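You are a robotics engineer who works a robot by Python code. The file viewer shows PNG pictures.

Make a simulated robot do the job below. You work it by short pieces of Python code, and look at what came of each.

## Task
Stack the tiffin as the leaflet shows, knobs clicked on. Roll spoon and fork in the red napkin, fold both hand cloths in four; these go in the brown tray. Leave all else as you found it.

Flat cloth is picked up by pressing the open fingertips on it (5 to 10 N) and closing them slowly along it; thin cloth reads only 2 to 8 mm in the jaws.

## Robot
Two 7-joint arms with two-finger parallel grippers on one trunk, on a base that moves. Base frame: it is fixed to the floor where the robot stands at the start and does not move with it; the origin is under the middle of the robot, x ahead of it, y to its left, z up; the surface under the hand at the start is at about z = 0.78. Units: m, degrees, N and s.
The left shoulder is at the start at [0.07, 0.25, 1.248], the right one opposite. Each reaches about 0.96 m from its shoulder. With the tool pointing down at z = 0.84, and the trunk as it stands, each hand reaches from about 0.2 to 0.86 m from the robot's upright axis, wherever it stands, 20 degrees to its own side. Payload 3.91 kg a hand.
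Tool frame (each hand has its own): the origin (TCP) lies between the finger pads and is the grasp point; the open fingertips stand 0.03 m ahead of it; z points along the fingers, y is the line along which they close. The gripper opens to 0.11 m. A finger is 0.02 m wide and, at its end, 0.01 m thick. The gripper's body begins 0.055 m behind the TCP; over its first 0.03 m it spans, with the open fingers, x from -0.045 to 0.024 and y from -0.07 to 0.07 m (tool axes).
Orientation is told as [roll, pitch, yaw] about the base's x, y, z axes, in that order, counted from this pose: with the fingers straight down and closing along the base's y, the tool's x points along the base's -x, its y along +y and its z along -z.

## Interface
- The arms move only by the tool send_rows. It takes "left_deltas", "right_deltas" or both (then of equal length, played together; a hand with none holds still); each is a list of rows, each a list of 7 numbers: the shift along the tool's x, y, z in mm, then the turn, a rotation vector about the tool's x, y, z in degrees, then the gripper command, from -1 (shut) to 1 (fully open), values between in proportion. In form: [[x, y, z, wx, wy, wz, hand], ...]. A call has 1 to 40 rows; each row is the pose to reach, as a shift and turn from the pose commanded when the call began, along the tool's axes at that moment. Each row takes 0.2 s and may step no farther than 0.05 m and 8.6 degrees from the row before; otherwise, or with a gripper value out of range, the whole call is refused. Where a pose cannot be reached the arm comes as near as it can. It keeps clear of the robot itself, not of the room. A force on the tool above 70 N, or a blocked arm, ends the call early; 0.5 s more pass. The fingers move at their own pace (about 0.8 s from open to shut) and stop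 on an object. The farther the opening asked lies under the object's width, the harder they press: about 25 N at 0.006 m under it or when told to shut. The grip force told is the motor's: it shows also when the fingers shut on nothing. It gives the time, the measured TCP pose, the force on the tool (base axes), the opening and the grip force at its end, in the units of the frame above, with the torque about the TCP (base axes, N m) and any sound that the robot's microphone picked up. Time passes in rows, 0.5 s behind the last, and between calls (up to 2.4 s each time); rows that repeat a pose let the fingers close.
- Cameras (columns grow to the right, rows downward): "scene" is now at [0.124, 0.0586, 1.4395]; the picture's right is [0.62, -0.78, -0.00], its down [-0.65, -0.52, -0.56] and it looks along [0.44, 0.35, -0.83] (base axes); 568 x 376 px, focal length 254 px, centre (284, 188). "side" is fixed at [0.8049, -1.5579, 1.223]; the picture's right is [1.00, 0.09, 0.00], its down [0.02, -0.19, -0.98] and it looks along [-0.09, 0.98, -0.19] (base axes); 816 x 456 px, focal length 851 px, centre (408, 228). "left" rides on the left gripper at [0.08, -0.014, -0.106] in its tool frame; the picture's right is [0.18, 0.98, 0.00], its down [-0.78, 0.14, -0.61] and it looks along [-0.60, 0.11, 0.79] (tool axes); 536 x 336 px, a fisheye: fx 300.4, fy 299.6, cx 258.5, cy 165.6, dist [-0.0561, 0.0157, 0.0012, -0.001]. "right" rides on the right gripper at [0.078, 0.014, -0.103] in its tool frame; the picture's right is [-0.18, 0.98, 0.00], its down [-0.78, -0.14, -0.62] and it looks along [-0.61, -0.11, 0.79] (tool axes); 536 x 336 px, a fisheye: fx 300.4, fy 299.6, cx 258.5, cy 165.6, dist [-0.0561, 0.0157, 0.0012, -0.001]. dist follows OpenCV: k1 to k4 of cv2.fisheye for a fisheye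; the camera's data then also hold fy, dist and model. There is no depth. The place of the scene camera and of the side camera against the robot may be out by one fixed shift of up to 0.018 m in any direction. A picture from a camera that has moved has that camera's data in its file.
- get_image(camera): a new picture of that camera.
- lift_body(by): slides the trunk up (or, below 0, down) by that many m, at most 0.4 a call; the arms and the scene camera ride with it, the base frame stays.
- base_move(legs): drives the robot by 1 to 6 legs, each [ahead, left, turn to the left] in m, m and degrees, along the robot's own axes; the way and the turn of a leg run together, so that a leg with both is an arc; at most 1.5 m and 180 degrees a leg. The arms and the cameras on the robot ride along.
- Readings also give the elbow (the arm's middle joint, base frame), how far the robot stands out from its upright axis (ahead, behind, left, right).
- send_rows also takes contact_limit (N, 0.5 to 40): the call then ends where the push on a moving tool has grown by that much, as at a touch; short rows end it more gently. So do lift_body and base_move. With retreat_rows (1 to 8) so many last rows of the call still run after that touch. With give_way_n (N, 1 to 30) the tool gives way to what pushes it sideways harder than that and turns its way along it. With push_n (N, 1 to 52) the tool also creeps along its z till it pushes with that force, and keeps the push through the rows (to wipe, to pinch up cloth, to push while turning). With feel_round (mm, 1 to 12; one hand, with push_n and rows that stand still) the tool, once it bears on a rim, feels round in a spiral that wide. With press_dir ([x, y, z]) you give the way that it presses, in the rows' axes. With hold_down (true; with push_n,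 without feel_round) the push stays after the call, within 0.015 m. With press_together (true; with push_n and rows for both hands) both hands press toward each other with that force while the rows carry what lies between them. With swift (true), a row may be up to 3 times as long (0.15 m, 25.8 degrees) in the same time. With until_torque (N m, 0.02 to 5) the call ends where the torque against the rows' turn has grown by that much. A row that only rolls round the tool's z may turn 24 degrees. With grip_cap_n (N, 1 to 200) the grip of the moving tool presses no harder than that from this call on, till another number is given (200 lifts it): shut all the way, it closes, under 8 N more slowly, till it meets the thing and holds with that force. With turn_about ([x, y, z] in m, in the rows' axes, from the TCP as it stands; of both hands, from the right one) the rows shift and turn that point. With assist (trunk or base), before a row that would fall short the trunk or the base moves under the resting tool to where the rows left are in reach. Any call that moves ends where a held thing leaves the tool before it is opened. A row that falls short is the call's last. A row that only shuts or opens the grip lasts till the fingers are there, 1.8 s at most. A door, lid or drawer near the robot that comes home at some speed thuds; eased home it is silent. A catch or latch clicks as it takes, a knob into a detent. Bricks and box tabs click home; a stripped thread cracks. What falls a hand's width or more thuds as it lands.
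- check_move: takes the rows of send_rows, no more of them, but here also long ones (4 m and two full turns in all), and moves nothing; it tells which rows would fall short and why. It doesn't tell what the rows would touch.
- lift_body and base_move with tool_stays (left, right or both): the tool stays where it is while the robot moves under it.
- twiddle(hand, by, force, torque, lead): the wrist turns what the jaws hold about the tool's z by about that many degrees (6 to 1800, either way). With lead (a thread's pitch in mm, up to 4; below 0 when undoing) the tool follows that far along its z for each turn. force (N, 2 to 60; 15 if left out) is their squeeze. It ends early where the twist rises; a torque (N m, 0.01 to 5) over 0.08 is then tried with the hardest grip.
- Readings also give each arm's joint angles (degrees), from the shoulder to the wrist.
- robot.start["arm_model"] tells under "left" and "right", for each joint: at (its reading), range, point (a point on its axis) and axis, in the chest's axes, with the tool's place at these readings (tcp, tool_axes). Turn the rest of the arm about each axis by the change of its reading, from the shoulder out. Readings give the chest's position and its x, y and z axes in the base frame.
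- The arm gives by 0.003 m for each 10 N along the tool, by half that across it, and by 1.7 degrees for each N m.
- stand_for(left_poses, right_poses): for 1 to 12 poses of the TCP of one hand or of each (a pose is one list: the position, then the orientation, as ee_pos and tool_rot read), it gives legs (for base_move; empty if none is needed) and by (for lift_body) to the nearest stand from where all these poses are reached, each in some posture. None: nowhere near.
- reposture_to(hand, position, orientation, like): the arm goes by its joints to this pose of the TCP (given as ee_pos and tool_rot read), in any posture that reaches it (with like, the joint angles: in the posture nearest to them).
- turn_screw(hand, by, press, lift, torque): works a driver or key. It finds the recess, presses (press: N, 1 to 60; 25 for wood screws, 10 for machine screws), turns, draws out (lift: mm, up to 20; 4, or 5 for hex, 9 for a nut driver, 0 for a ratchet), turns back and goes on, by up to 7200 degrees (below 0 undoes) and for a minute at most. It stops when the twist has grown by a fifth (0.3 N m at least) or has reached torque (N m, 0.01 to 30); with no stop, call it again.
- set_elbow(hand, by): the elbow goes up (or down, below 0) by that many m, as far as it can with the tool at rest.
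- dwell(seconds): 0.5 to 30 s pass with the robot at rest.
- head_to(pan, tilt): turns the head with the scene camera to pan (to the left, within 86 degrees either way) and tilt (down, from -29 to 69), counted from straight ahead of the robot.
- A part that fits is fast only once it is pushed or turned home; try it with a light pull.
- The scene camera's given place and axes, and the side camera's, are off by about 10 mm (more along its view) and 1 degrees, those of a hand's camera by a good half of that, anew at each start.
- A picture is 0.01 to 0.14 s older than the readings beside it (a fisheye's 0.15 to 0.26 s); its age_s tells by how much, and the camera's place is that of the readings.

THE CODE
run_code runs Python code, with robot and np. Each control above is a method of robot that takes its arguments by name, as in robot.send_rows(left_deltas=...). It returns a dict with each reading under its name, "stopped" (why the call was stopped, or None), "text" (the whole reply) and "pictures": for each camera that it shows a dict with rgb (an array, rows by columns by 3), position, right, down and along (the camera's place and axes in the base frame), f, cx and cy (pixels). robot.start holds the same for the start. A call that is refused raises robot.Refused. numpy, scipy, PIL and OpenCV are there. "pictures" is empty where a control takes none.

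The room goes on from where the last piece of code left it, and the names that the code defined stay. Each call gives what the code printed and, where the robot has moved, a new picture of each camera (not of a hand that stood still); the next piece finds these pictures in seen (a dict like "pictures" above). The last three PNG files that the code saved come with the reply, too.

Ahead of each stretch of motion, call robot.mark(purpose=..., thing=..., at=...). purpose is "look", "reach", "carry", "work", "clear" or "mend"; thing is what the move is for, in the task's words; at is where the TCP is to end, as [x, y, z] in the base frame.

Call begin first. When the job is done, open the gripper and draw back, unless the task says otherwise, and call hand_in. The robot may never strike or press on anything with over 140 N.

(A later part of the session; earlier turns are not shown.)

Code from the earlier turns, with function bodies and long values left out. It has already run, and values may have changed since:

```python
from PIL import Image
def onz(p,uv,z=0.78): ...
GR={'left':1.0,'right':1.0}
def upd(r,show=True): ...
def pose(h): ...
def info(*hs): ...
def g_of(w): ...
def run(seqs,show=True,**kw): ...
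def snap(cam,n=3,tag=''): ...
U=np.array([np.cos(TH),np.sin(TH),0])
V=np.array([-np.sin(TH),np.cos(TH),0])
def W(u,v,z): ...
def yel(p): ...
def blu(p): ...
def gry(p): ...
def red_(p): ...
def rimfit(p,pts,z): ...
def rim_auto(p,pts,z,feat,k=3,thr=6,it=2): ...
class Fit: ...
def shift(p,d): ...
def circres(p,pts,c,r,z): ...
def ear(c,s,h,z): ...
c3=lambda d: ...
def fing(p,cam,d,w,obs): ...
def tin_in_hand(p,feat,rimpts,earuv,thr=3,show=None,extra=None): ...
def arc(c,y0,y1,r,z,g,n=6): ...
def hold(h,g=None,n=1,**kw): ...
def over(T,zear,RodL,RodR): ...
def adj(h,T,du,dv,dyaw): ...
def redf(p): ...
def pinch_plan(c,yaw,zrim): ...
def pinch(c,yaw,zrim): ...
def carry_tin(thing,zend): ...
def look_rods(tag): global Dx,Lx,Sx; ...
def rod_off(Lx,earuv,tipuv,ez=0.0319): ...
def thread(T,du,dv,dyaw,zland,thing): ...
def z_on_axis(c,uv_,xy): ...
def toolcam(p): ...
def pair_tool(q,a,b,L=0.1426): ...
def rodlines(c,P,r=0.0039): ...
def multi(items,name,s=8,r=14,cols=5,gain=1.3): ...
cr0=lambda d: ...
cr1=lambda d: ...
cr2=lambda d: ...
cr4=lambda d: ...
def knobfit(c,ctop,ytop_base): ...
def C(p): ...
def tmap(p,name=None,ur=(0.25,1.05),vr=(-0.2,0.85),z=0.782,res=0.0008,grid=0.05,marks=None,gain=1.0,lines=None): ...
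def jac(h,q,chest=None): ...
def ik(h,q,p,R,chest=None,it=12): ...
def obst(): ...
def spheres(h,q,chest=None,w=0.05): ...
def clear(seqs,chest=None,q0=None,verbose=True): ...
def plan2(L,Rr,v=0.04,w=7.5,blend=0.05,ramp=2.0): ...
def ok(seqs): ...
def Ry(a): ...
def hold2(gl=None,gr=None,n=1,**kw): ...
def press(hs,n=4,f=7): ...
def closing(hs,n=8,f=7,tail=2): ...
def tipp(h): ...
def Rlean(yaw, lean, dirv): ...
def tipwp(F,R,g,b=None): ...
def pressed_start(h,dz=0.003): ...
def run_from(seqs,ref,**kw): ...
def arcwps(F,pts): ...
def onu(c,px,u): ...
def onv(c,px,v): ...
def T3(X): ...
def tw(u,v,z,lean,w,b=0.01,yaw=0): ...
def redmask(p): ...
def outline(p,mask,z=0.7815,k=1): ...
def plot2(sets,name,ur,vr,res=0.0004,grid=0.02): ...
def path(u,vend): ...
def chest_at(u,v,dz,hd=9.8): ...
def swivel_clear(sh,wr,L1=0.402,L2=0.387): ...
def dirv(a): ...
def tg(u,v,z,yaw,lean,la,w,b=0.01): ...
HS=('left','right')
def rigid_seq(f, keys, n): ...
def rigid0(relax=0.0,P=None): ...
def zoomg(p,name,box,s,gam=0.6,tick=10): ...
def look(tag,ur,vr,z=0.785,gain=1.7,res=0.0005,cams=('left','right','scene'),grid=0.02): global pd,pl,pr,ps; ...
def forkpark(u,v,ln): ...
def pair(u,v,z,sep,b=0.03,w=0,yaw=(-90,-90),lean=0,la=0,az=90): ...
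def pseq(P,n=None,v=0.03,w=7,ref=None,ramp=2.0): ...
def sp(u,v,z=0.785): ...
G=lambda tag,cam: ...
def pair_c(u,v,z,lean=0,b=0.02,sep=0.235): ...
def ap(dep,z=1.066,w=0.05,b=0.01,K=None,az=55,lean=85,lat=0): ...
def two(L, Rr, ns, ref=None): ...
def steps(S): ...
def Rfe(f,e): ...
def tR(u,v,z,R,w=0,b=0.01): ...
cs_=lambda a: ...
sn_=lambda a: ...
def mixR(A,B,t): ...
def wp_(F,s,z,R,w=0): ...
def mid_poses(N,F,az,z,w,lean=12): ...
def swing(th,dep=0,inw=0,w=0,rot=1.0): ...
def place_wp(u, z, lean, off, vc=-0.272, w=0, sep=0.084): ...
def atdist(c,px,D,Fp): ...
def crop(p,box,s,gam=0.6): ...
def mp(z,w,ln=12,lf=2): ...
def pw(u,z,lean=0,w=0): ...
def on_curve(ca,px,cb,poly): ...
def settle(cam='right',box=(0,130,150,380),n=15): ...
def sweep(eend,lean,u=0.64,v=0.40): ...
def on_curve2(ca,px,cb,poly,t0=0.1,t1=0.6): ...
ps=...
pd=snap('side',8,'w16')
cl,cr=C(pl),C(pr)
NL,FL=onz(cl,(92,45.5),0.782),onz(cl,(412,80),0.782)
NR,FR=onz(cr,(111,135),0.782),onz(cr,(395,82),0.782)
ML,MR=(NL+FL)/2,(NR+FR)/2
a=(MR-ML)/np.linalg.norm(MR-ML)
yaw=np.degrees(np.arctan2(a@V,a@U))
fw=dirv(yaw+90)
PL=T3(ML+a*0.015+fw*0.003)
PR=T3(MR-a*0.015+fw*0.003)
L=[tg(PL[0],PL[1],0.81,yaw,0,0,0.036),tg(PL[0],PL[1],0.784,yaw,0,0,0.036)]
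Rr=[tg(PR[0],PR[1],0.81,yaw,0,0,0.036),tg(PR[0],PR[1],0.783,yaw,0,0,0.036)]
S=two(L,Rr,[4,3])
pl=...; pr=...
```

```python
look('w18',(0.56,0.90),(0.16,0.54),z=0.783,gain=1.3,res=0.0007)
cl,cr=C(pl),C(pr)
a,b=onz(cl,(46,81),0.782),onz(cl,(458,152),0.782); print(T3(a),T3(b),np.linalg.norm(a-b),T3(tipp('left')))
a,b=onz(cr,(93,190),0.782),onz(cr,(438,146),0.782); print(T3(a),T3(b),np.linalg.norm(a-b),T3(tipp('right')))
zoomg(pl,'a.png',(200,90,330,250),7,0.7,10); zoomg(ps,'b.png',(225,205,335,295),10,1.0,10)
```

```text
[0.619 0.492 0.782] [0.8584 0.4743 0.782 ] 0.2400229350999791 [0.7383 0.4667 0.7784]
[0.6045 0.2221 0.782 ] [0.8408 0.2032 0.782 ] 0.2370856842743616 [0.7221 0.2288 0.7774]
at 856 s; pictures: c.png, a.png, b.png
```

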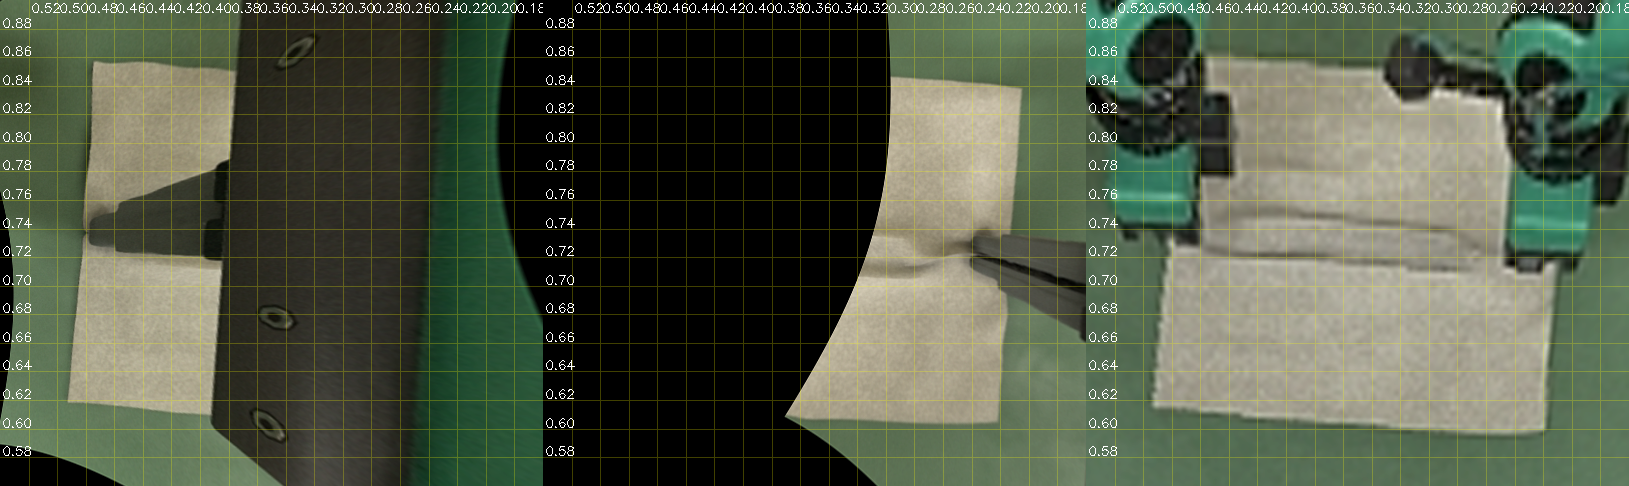

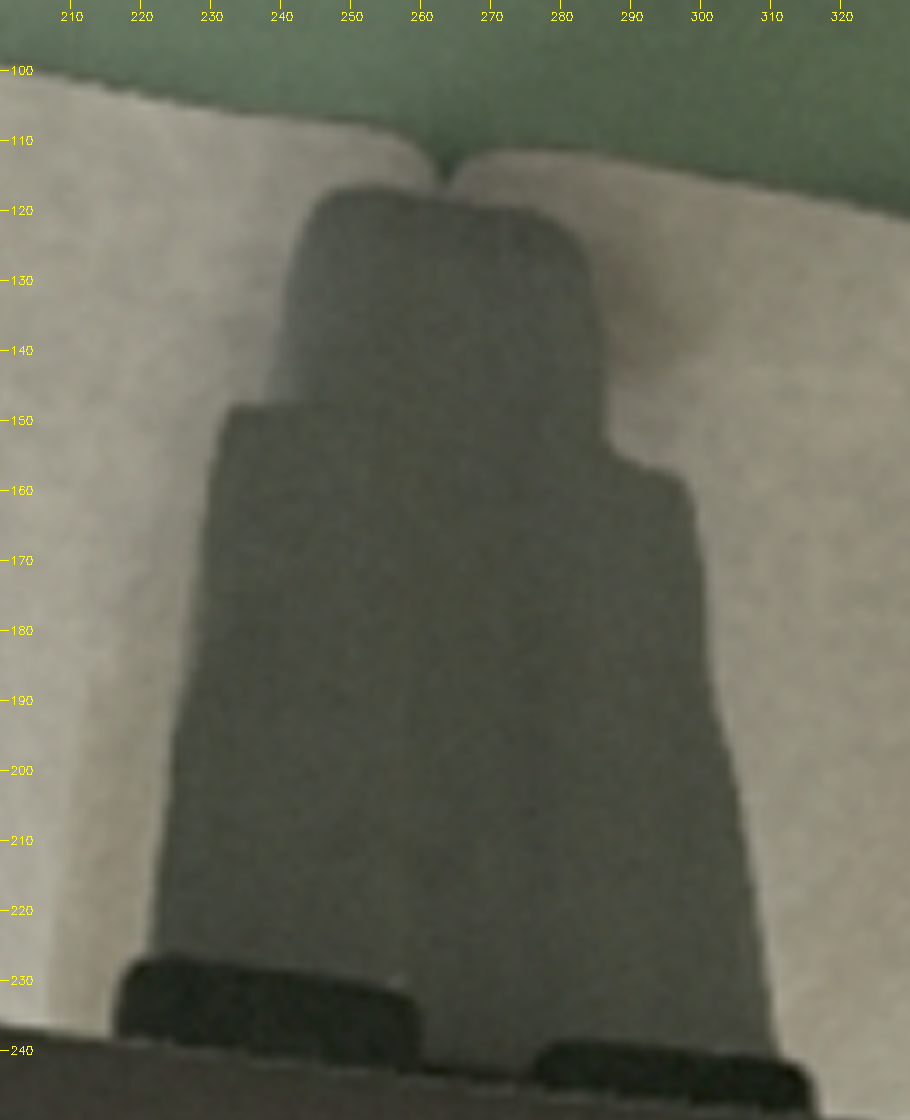

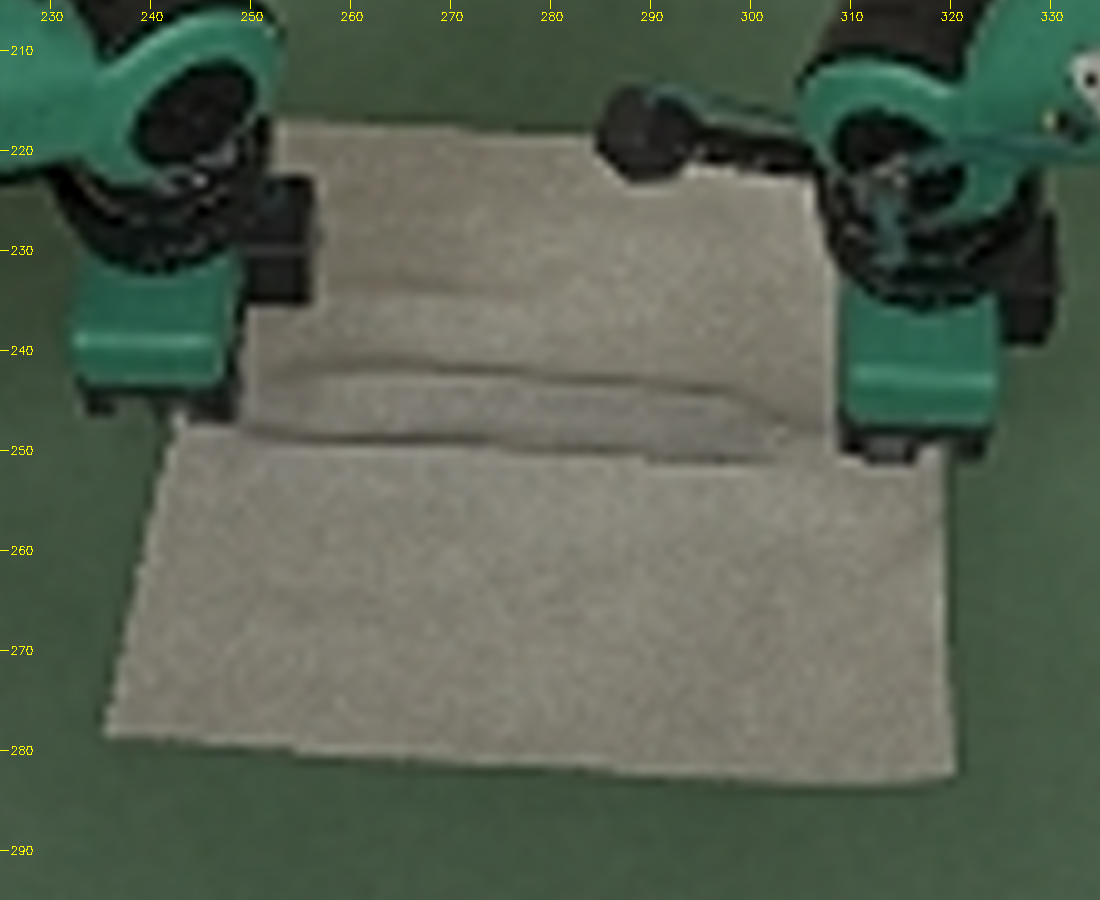

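```python
TL,TR=T3(tipp('left')),T3(tipp('right')); RLc,RRc=pose('left')[1],pose('right')[1]
L=[tR(TL[0],TL[1]-0.001,0.806,RLc)]; Rr=[tR(TR[0],TR[1]+0.001,0.805,RRc)]
robot.mark(purpose='carry',thing='white hand cloth',at=Rr[-1][0].tolist())
run(two(L,Rr,[4]))
pl=snap('left',2,'w19'); pd=snap('side',3,'w19'); ps=snap('scene',3,'w19')
zoomg(pl,'a.png',(170,50,370,200),5,0.8,10); zoomg(pd,'b.png',(380,205,500,280),9,1.0,10)
```

```text
t 856.8 stopped: None
   > left joints allow a turn about the tool's z of: [130.0, -220.0]
   > right joints allow a turn about the tool's z of: [190.0, -150.0]
left p [0.648, 0.5849, 0.8339] rot [0.3, 0.0, -84.0] F [0.4, 0.1, 0.7] T [-0.02, 0.05, 0.0] w 0.0 gf 9.1 
    q [63.4, 25.1, -100.9, 75.5, 69.6, -63.3, -35.9] elbow [0.4079, 0.8151, 1.1978]
right p [0.6719, 0.3491, 0.8327] rot [-0.2, -0.1, -84.1] F [0.4, -0.1, 0.1] T [0.06, 0.04, -0.02] w 0.0024 gf 25.1 
    q [76.8, 16.8, -125.1, 76.7, -95.6, 49.7, -20.2] elbow [0.5789, 0.082, 1.267]
at 857 s; pictures: scene, right, left, side, a.png, b.png
```

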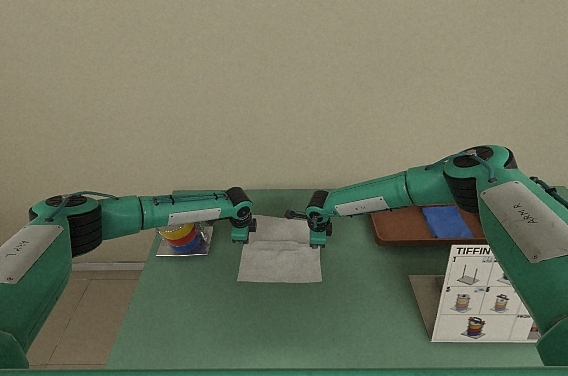

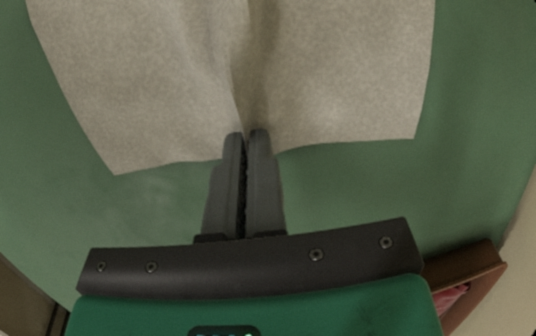

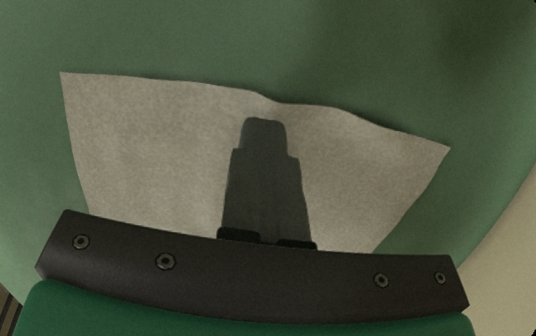

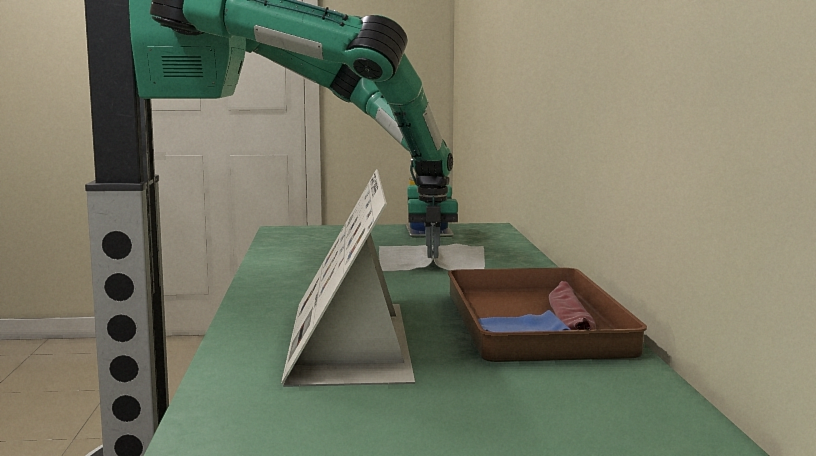

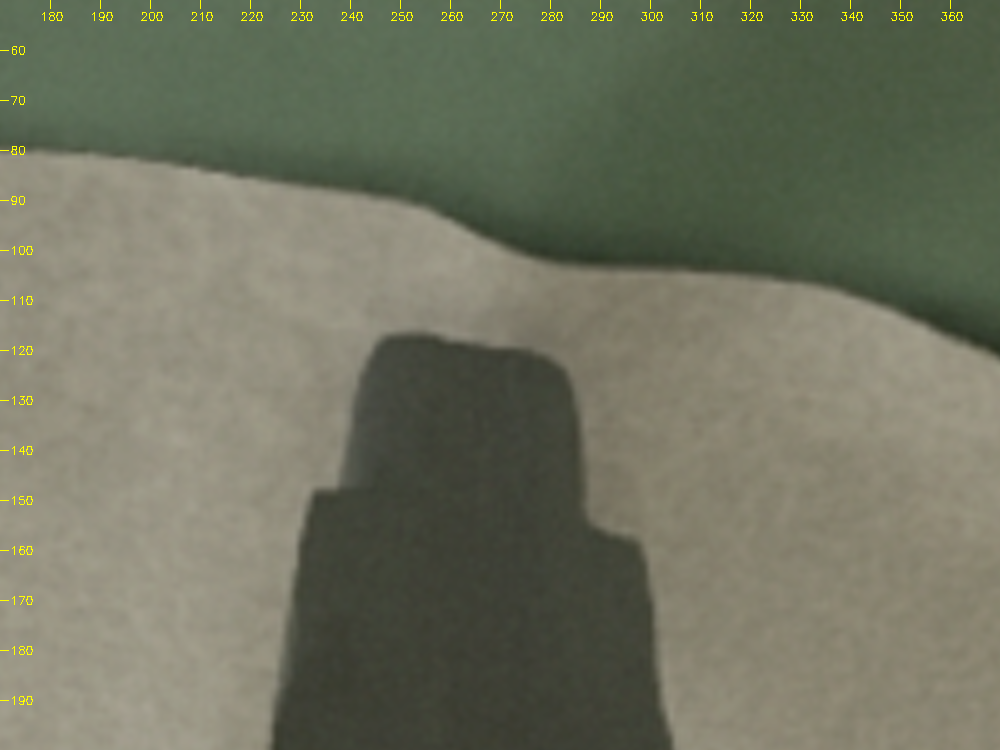

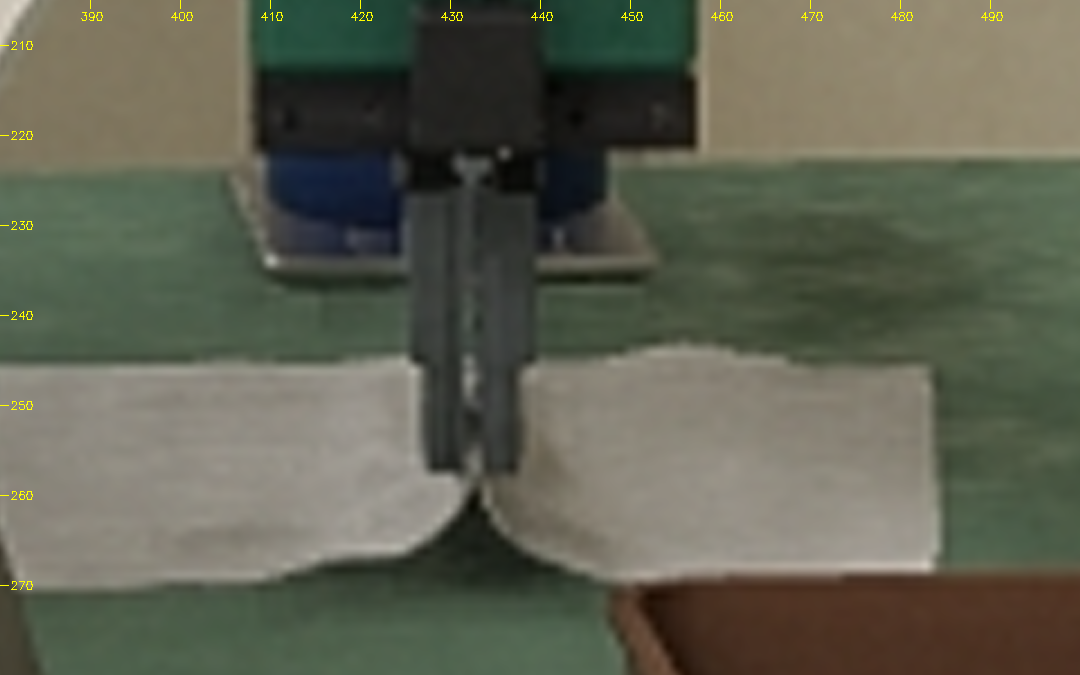

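```python
import inspect
info()
look('w20',(0.56,0.92),(0.16,0.56),z=0.782,gain=1.0,res=0.0007)
zoomg(pl,'a.png',(0,0,536,336),2,0.9,50)
zoomg(pr,'b.png',(0,0,536,336),2,0.9,50)
for h in HS: print(h,T3(tipp(h)))
```

```text
left p [0.648, 0.5849, 0.8339] rot [0.3, 0.0, -84.0] F [0.4, 0.1, 0.7] T [-0.02, 0.05, 0.0] w 0.0 gf 9.1 
    q [63.4, 25.1, -100.9, 75.5, 69.6, -63.3, -35.9] elbow [0.4079, 0.8151, 1.1978]
right p [0.6719, 0.3491, 0.8327] rot [-0.2, -0.1, -84.1] F [0.4, -0.1, 0.1] T [0.06, 0.04, -0.02] w 0.0024 gf 25.1 
    q [76.8, 16.8, -125.1, 76.7, -95.6, 49.7, -20.2] elbow [0.5789, 0.082, 1.267]
left [0.7383 0.4661 0.8039]
right [0.7214 0.2296 0.8027]
at 857 s; pictures: c.png, a.png, b.png
```

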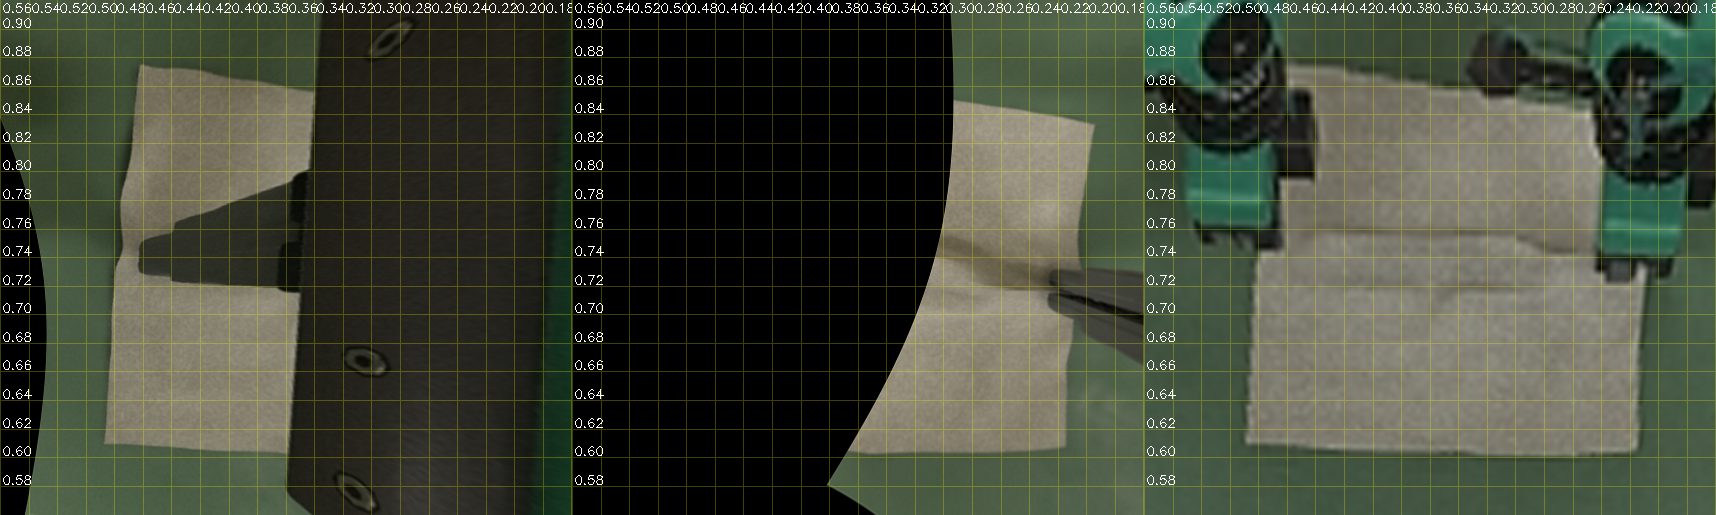

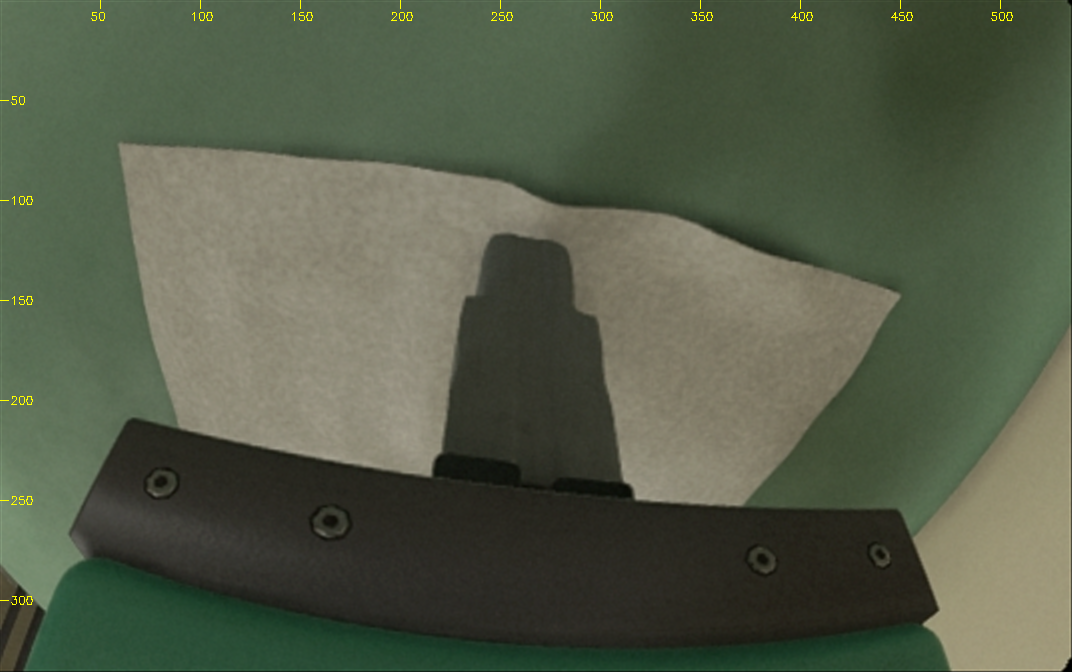

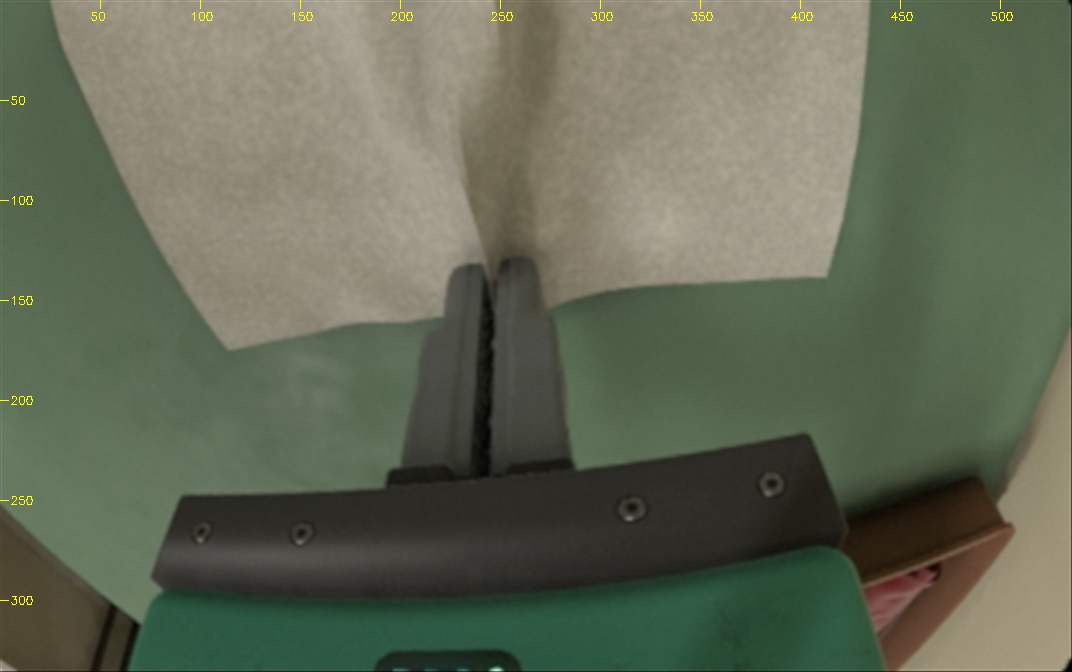

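```python
A=T3(onz(C(pl),np.array([60,71.5]),0.782)); B=T3(onz(C(pl),np.array([450,147]),0.782)); print(A,B,np.linalg.norm(A-B),(A+B)/2)
for px in [(130,75),(200,82),(250,90),(280,102),(330,106),(390,128)]: print(px,T3(onz(C(pl),np.array(px,float),0.783)))
A2=T3(onz(C(pr),np.array([114,174]),0.782)); B2=T3(onz(C(pr),np.array([414,138]),0.782)); print(A2,B2,(A2+B2)/2)
print(T3(tipp('right')))
print(np.degrees(np.arctan2((B-A)[1],(B-A)[0])))
```

```text
[0.6104 0.4873 0.782 ] [0.8746 0.4624 0.782 ] 0.26537077834607187 [0.7425 0.4748 0.782 ]
(130, 75) [0.6618 0.4848 0.783 ]
(200, 82) [0.7028 0.4825 0.783 ]
(250, 90) [0.7301 0.4803 0.783 ]
(280, 102) [0.7472 0.4752 0.783 ]
(330, 106) [0.7756 0.4769 0.783 ]
(390, 128) [0.8179 0.4689 0.783 ]
[0.6083 0.2157 0.782 ] [0.8338 0.1945 0.782 ] [0.721  0.2051 0.782 ]
[0.7214 0.2296 0.8027]
-5.384039303973475
at 857 s; pictures: none, as the robot has not moved
```

```python
robot.mark(purpose='mend',thing='white hand cloth',at=[float(x) for x in W(0.743,0.458,0.81)])
S=two([tg(0.7415,0.460,0.803,-94.5,0,0,0.043),tg(0.743,0.458,0.781,-95,0,0,0.045)],None,[3,3]); steps(S); print(ok(S))
run(S)
press(['left'],4,6)
print(T3(tipp('left')))
```

```text
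left n 6 max step 0.011 0.3
clear {('left', 'tiffin'): (0.039, 0, 17), ('left', 'table'): (0.078, 5), 'arms': (0.083, 2, (19, 17))} ik err 0.0002 {'left': array([  62.,   22., -101.,   70.,   70.,  -62.,  -40.])}
every row is in reach
True
t 858.5 stopped: None
   > left joints allow a turn about the tool's z of: [130.0, -220.0]
left p [0.6545, 0.5775, 0.8108] rot [-0.4, -0.1, -85.5] F [0.5, 0.0, 0.8] T [0.0, 0.05, 0.0] w 0.0436 gf 0.0 
    q [61.5, 22.0, -100.6, 70.0, 70.3, -62.1, -39.9] elbow [0.4119, 0.7962, 1.183]
t 859.4 stopped: None
   > left joints allow a turn about the tool's z of: [130.0, -250.0]
left p [0.6544, 0.5775, 0.8083] rot [-0.3, -0.1, -85.5] F [0.9, 0.4, 5.8] T [-0.06, 0.05, 0.0] w 0.0436 gf 0.0 
    q [61.2, 21.9, -100.6, 69.6, 70.2, -61.8, -39.9] elbow [0.412, 0.7949, 1.1818]
[0.743  0.4577 0.7783]
at 859 s; pictures: scene, left, side
```

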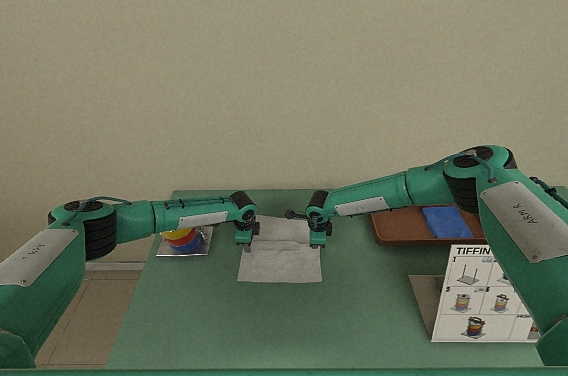

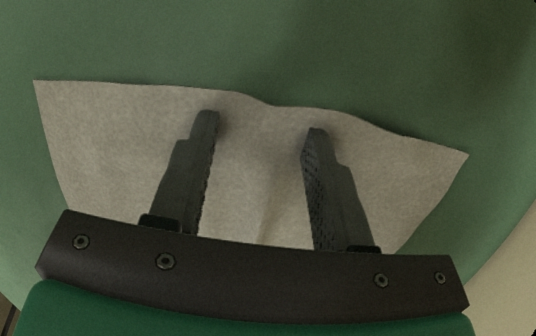

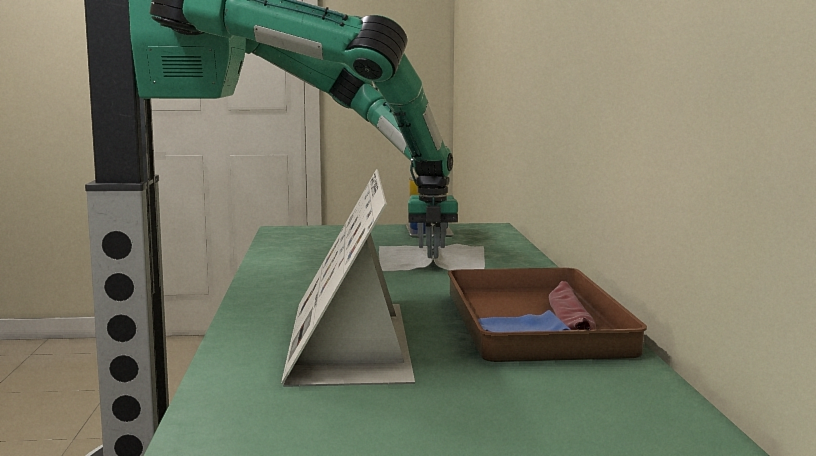

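```python
robot.mark(purpose='mend',thing='white hand cloth',at=[float(x) for x in pose('left')[0]])
closing(['left'],7,7.5)
print(T3(tipp('left')))
```

```text
t 862.8 stopped: None
   > left joints allow a turn about the tool's z of: [130.0, -250.0]
left p [0.6544, 0.577, 0.8081] rot [-0.2, -0.1, -85.4] F [1.6, 0.6, 7.2] T [0.0, 0.02, -0.01] w 0.0026 gf 25.5 
    q [61.1, 21.8, -100.4, 69.5, 69.9, -61.9, -39.8] elbow [0.4121, 0.7938, 1.181]
[0.743  0.4572 0.7781]
at 863 s; pictures: scene, left, side
```

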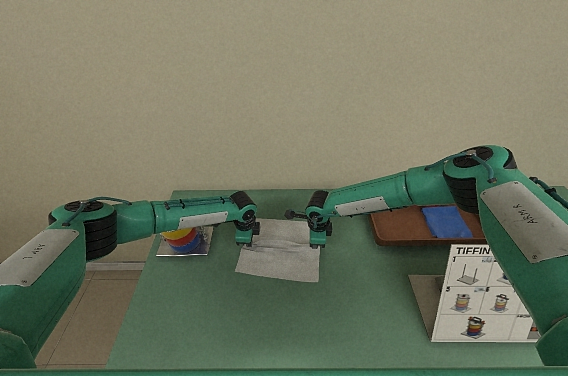

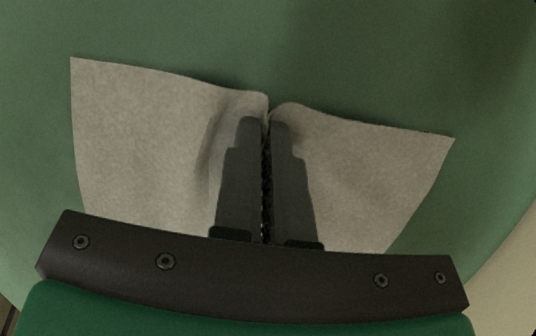

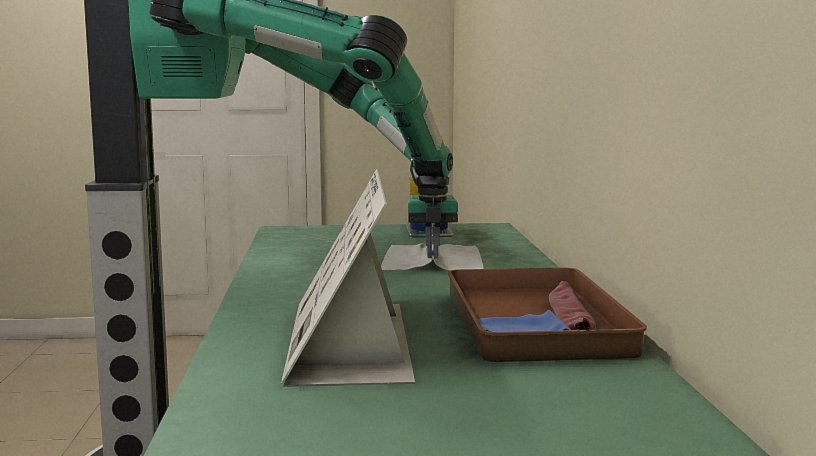

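```python
robot.mark(purpose='work',thing='white hand cloth',at=[float(x) for x in W(0.745,0.345,0.955)])
L=[tg(0.743,0.457,0.815,-94.5,0,0,0),tg(0.745,0.458,0.925,-91.5,0,0,0)]
R_=[tg(0.7235,0.2295,0.815,-94,0,0,0),tg(0.739,0.2295,0.925,-91.5,0,0,0)]
S=two(L,R_,[3,7]); steps(S); print(ok(S))
run(S)
pl=snap('left',2,'w21'); pr=snap('right',2,'w21'); ps=snap('scene',4,'w21'); pd=snap('side',3,'w21')
zoomg(ps,'a.png',(215,170,355,290),7,0.9,20); zoomg(pd,'b.png',(360,130,520,290),6,0.9,20)
```

```text
left n 10 max step 0.021 0.6
right n 10 max step 0.025 0.6
[0.23, 0.229, 0.228, 0.228, 0.228, 0.229, 0.228, 0.228, 0.229, 0.229]
clear {('left', 'tiffin'): (0.046, 1, 17), ('left', 'table'): (0.078, 0), ('right', 'table'): (0.099, 0), 'arms': (0.075, 5, (19, 17))} ik err 0.0002 {'left': array([ 72.,  29., -97.,  86.,  75., -74., -31.]), 'right': array([  88.,   21., -122.,   86.,  -90.,   58.,  -23.])}
every row is in reach
True
t 865.3 stopped: None
   > left joints allow a turn about the tool's z of: [140.0, -210.0]
   > right joints allow a turn about the tool's z of: [190.0, -140.0]
left p [0.6563, 0.5794, 0.9525] rot [-0.2, -0.2, -81.9] F [0.5, 0.4, 1.0] T [-0.06, 0.04, -0.02] w 0.0024 gf 25.2 
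    q [71.4, 29.2, -96.0, 86.8, 74.1, -74.3, -30.9] elbow [0.4129, 0.843, 1.2501]
right p [0.6899, 0.3515, 0.9554] rot [0.0, 0.0, -82.0] F [0.7, -0.1, 0.1] T [0.07, 0.07, -0.02] w 0.0024 gf 25.2 
    q [88.5, 21.4, -121.8, 86.9, -90.1, 57.5, -22.3] elbow [0.5871, 0.053, 1.346]
at 867 s; pictures: scene, right, left, side, a.png, b.png
```

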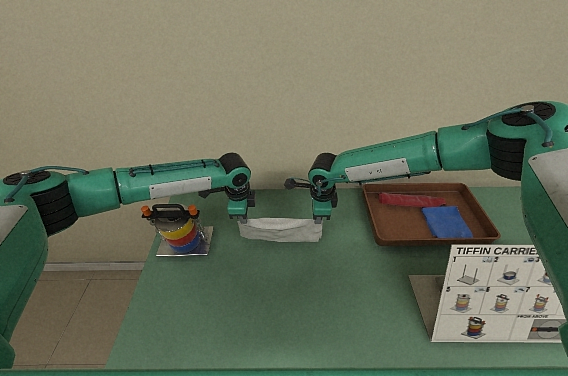

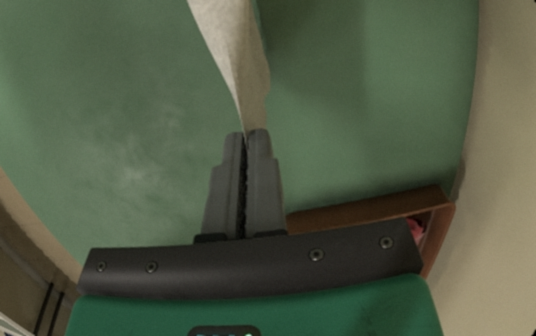

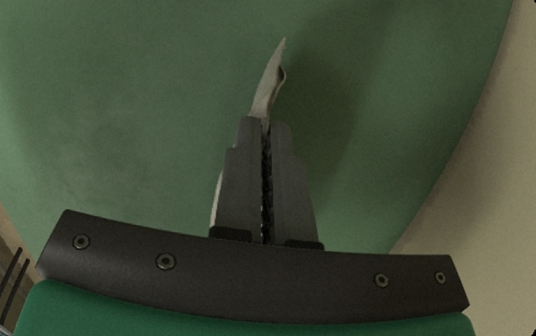

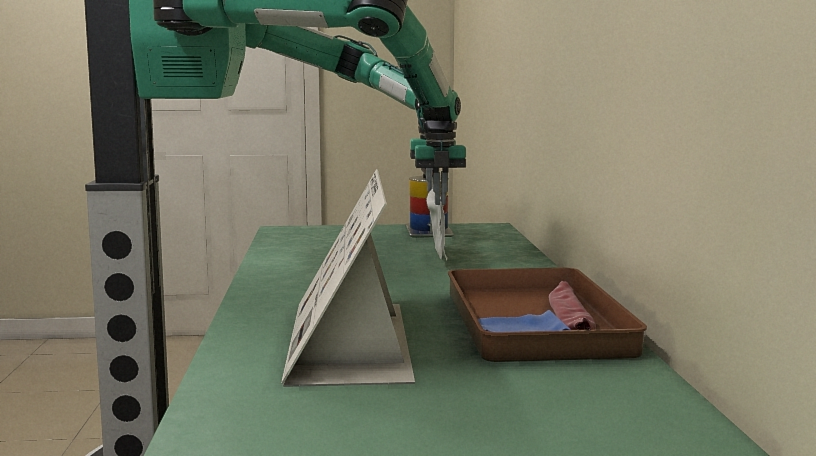

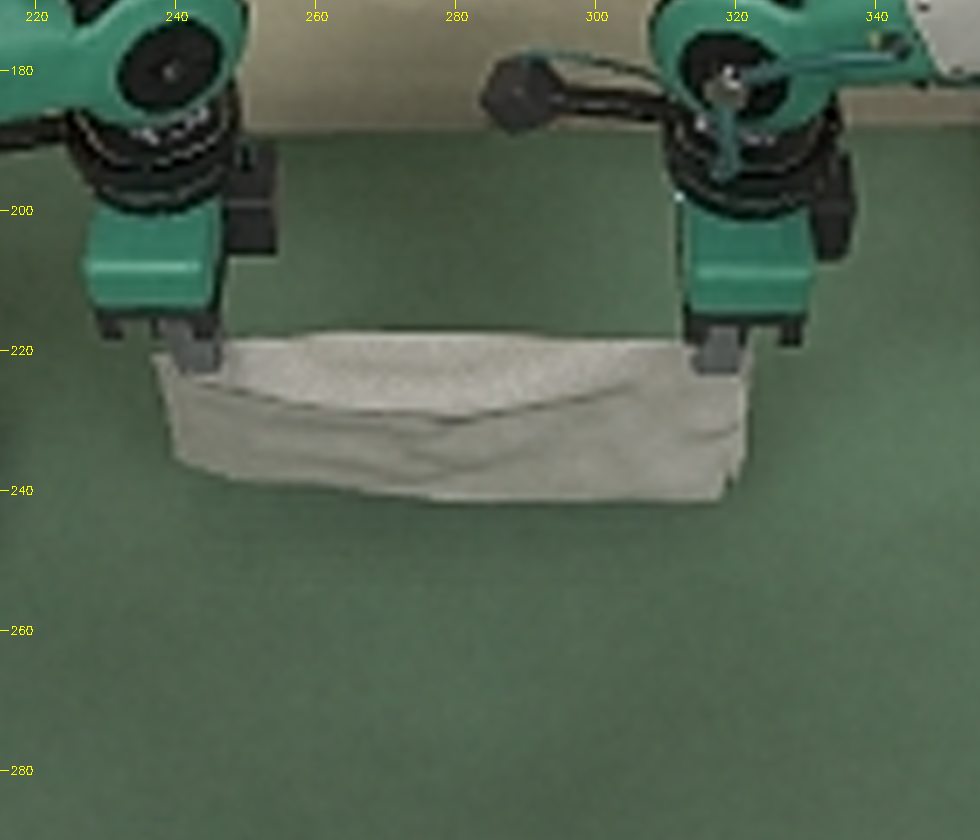

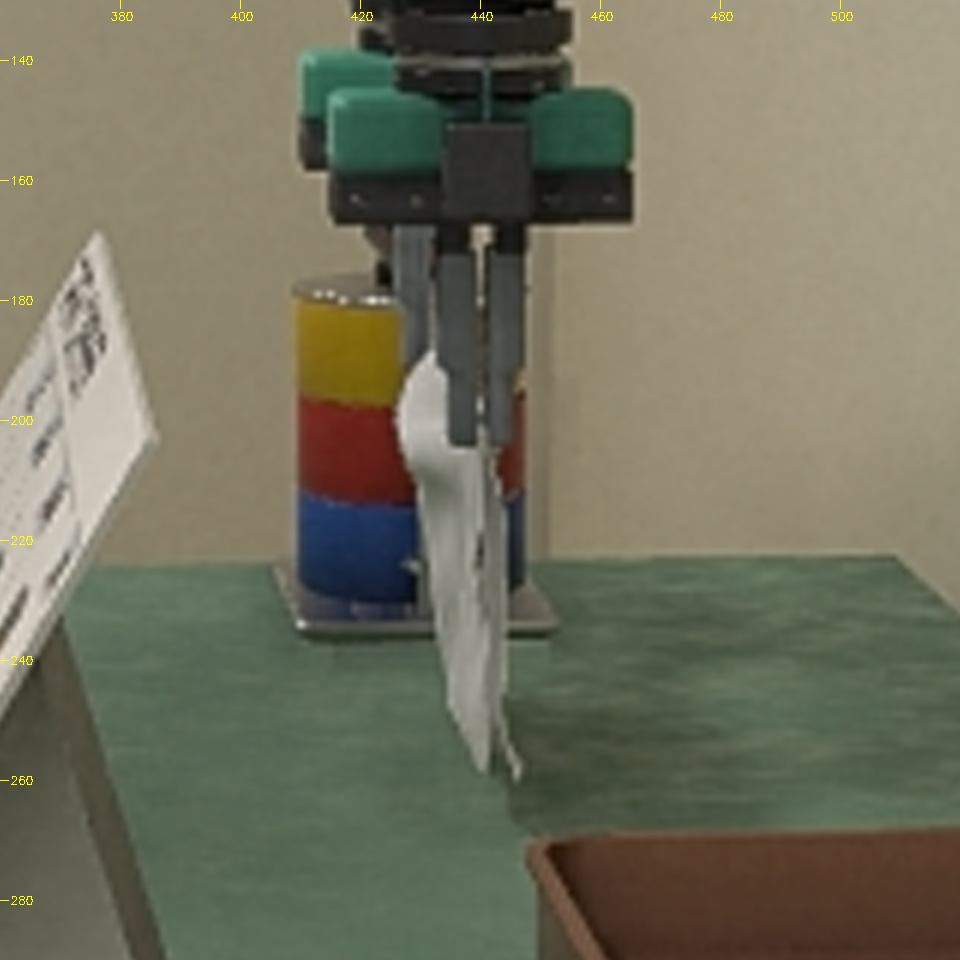

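```python
zoomg(pl,'a.png',(200,10,340,150),7,0.7,20); zoomg(pr,'b.png',(160,0,320,160),6,0.7,20)
for h in HS: print(h,T3(tipp(h)))
# where would the left bottom corners be if they hang in the plane v=0.476
for px in [(285,38),(283,68)]:
    print(px,T3(onv(C(pl),np.array(px,float),0.476)))
for px in [(240,235),(250,238),(277,241),(318,241.5),(321,236)]:
    print(px,T3(onu(C(ps),np.array(px,float),0.743)))
for px in [(440,258),(446,260)]:
    print(px,T3(onv(C(pd),np.array(px,float),0.21)))
```

```text
left [0.7452 0.4591 0.9225]
right [0.7397 0.2289 0.9254]
(285, 38) [0.7641 0.476  0.7696]
(283, 68) [0.756  0.476  0.8639]
(240, 235) [0.743  0.4842 0.8411]
(250, 238) [0.743  0.4522 0.8213]
(277, 241) [0.743  0.3592 0.7996]
(318, 241.5) [0.743  0.2138 0.793 ]
(321, 236) [0.743  0.2068 0.8289]
(440, 258) [0.7366 0.21   0.8069]
(446, 260) [0.7503 0.21   0.802 ]
at 867 s; pictures: a.png, b.png
```

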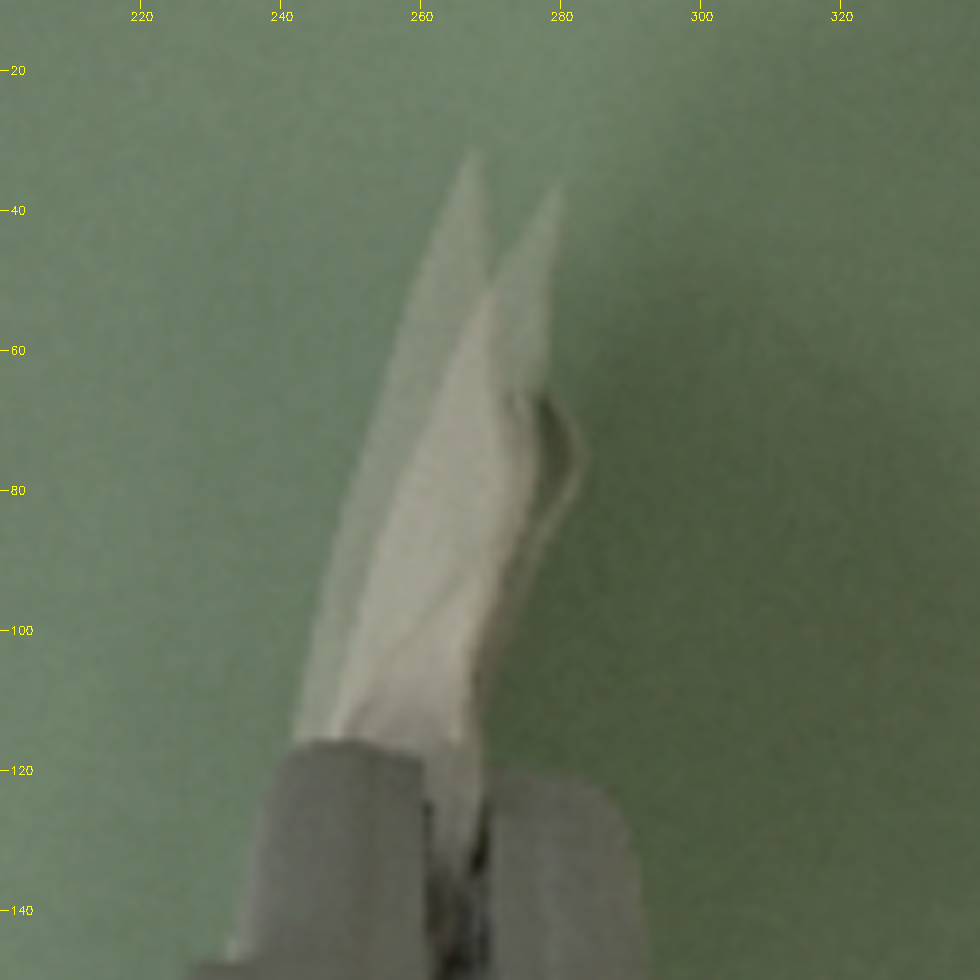

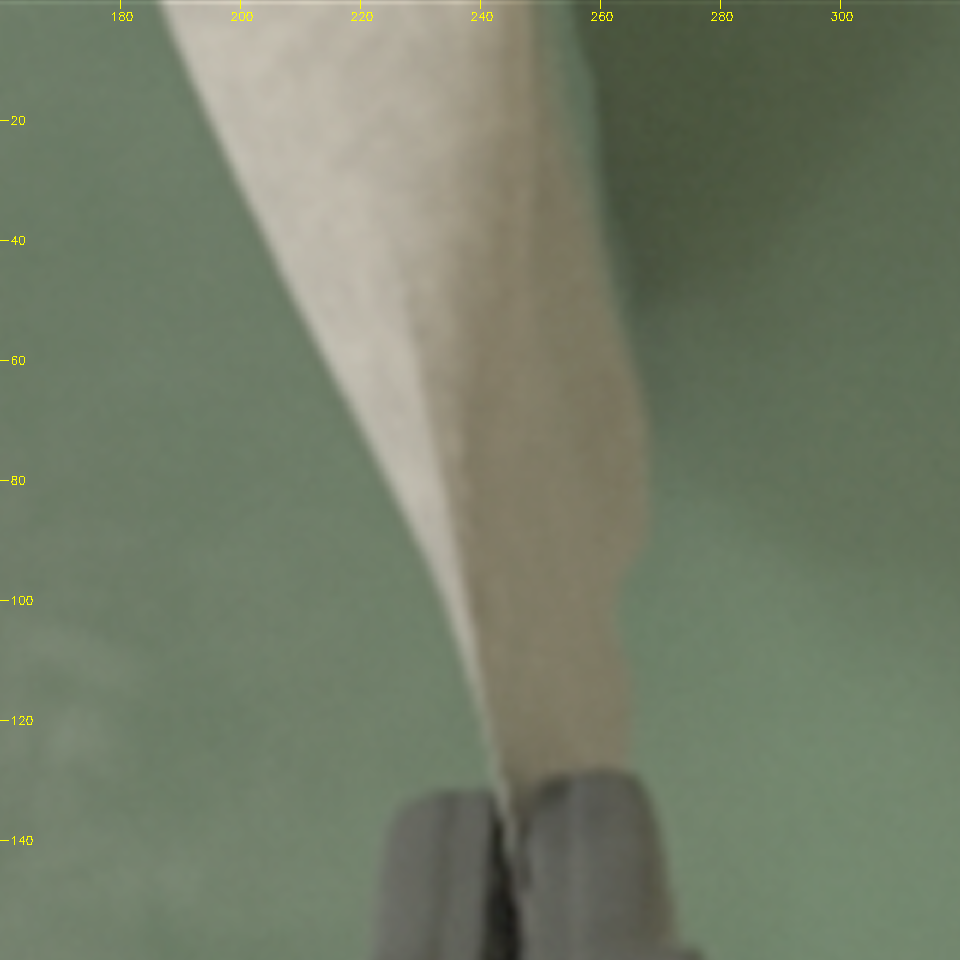

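```python
def kk(u,z,lean,w=0,dv=0): return tg(u+0.002,0.4585+dv,z+0.0,-91,lean,180,w),tg(u-0.002,0.2285-dv,z+0.001,-91,lean,180,w)
keys=[(0.735,0.904,2),(0.66,0.884,7),(0.595,0.848,11),(0.560,0.812,12),(0.545,0.790,12)]
L=[kk(*k)[0] for k in keys]; R_=[kk(*k)[1] for k in keys]
S=two(L,R_,[3,5,4,3,3]); steps(S); print(ok(S))
pl=snap('left',1,'w22'); ps=snap('scene',3,'w22'); pd=snap('side',2,'w22')
zoomg(pl,'a.png',(200,10,340,150),6,0.7,20); zoomg(pd,'b.png',(400,170,480,280),8,0.9,20)
```

```text
left n 18 max step 0.022 1.3
right n 18 max step 0.022 1.3
[0.23, 0.23, 0.23, 0.23, 0.23, 0.23, 0.23, 0.23, 0.23, 0.23, 0.23, 0.23, 0.23, 0.23, 0.23, 0.23, 0.23, 0.23]
clear {('left', 'tiffin'): (0.077, 3, 17), ('left', 'table'): (0.076, 17), ('right', 'table'): (0.077, 17), 'arms': (0.08, 2, (19, 17))} ik err 0.0001 {'left': array([  54.,   35., -109.,  110.,   32.,  -68.,    3.]), 'right': array([  73.,   21., -133.,  109., -143.,   57.,   26.])}
every row is in reach
True
at 867 s; pictures: scene, side, a.png, b.png
```

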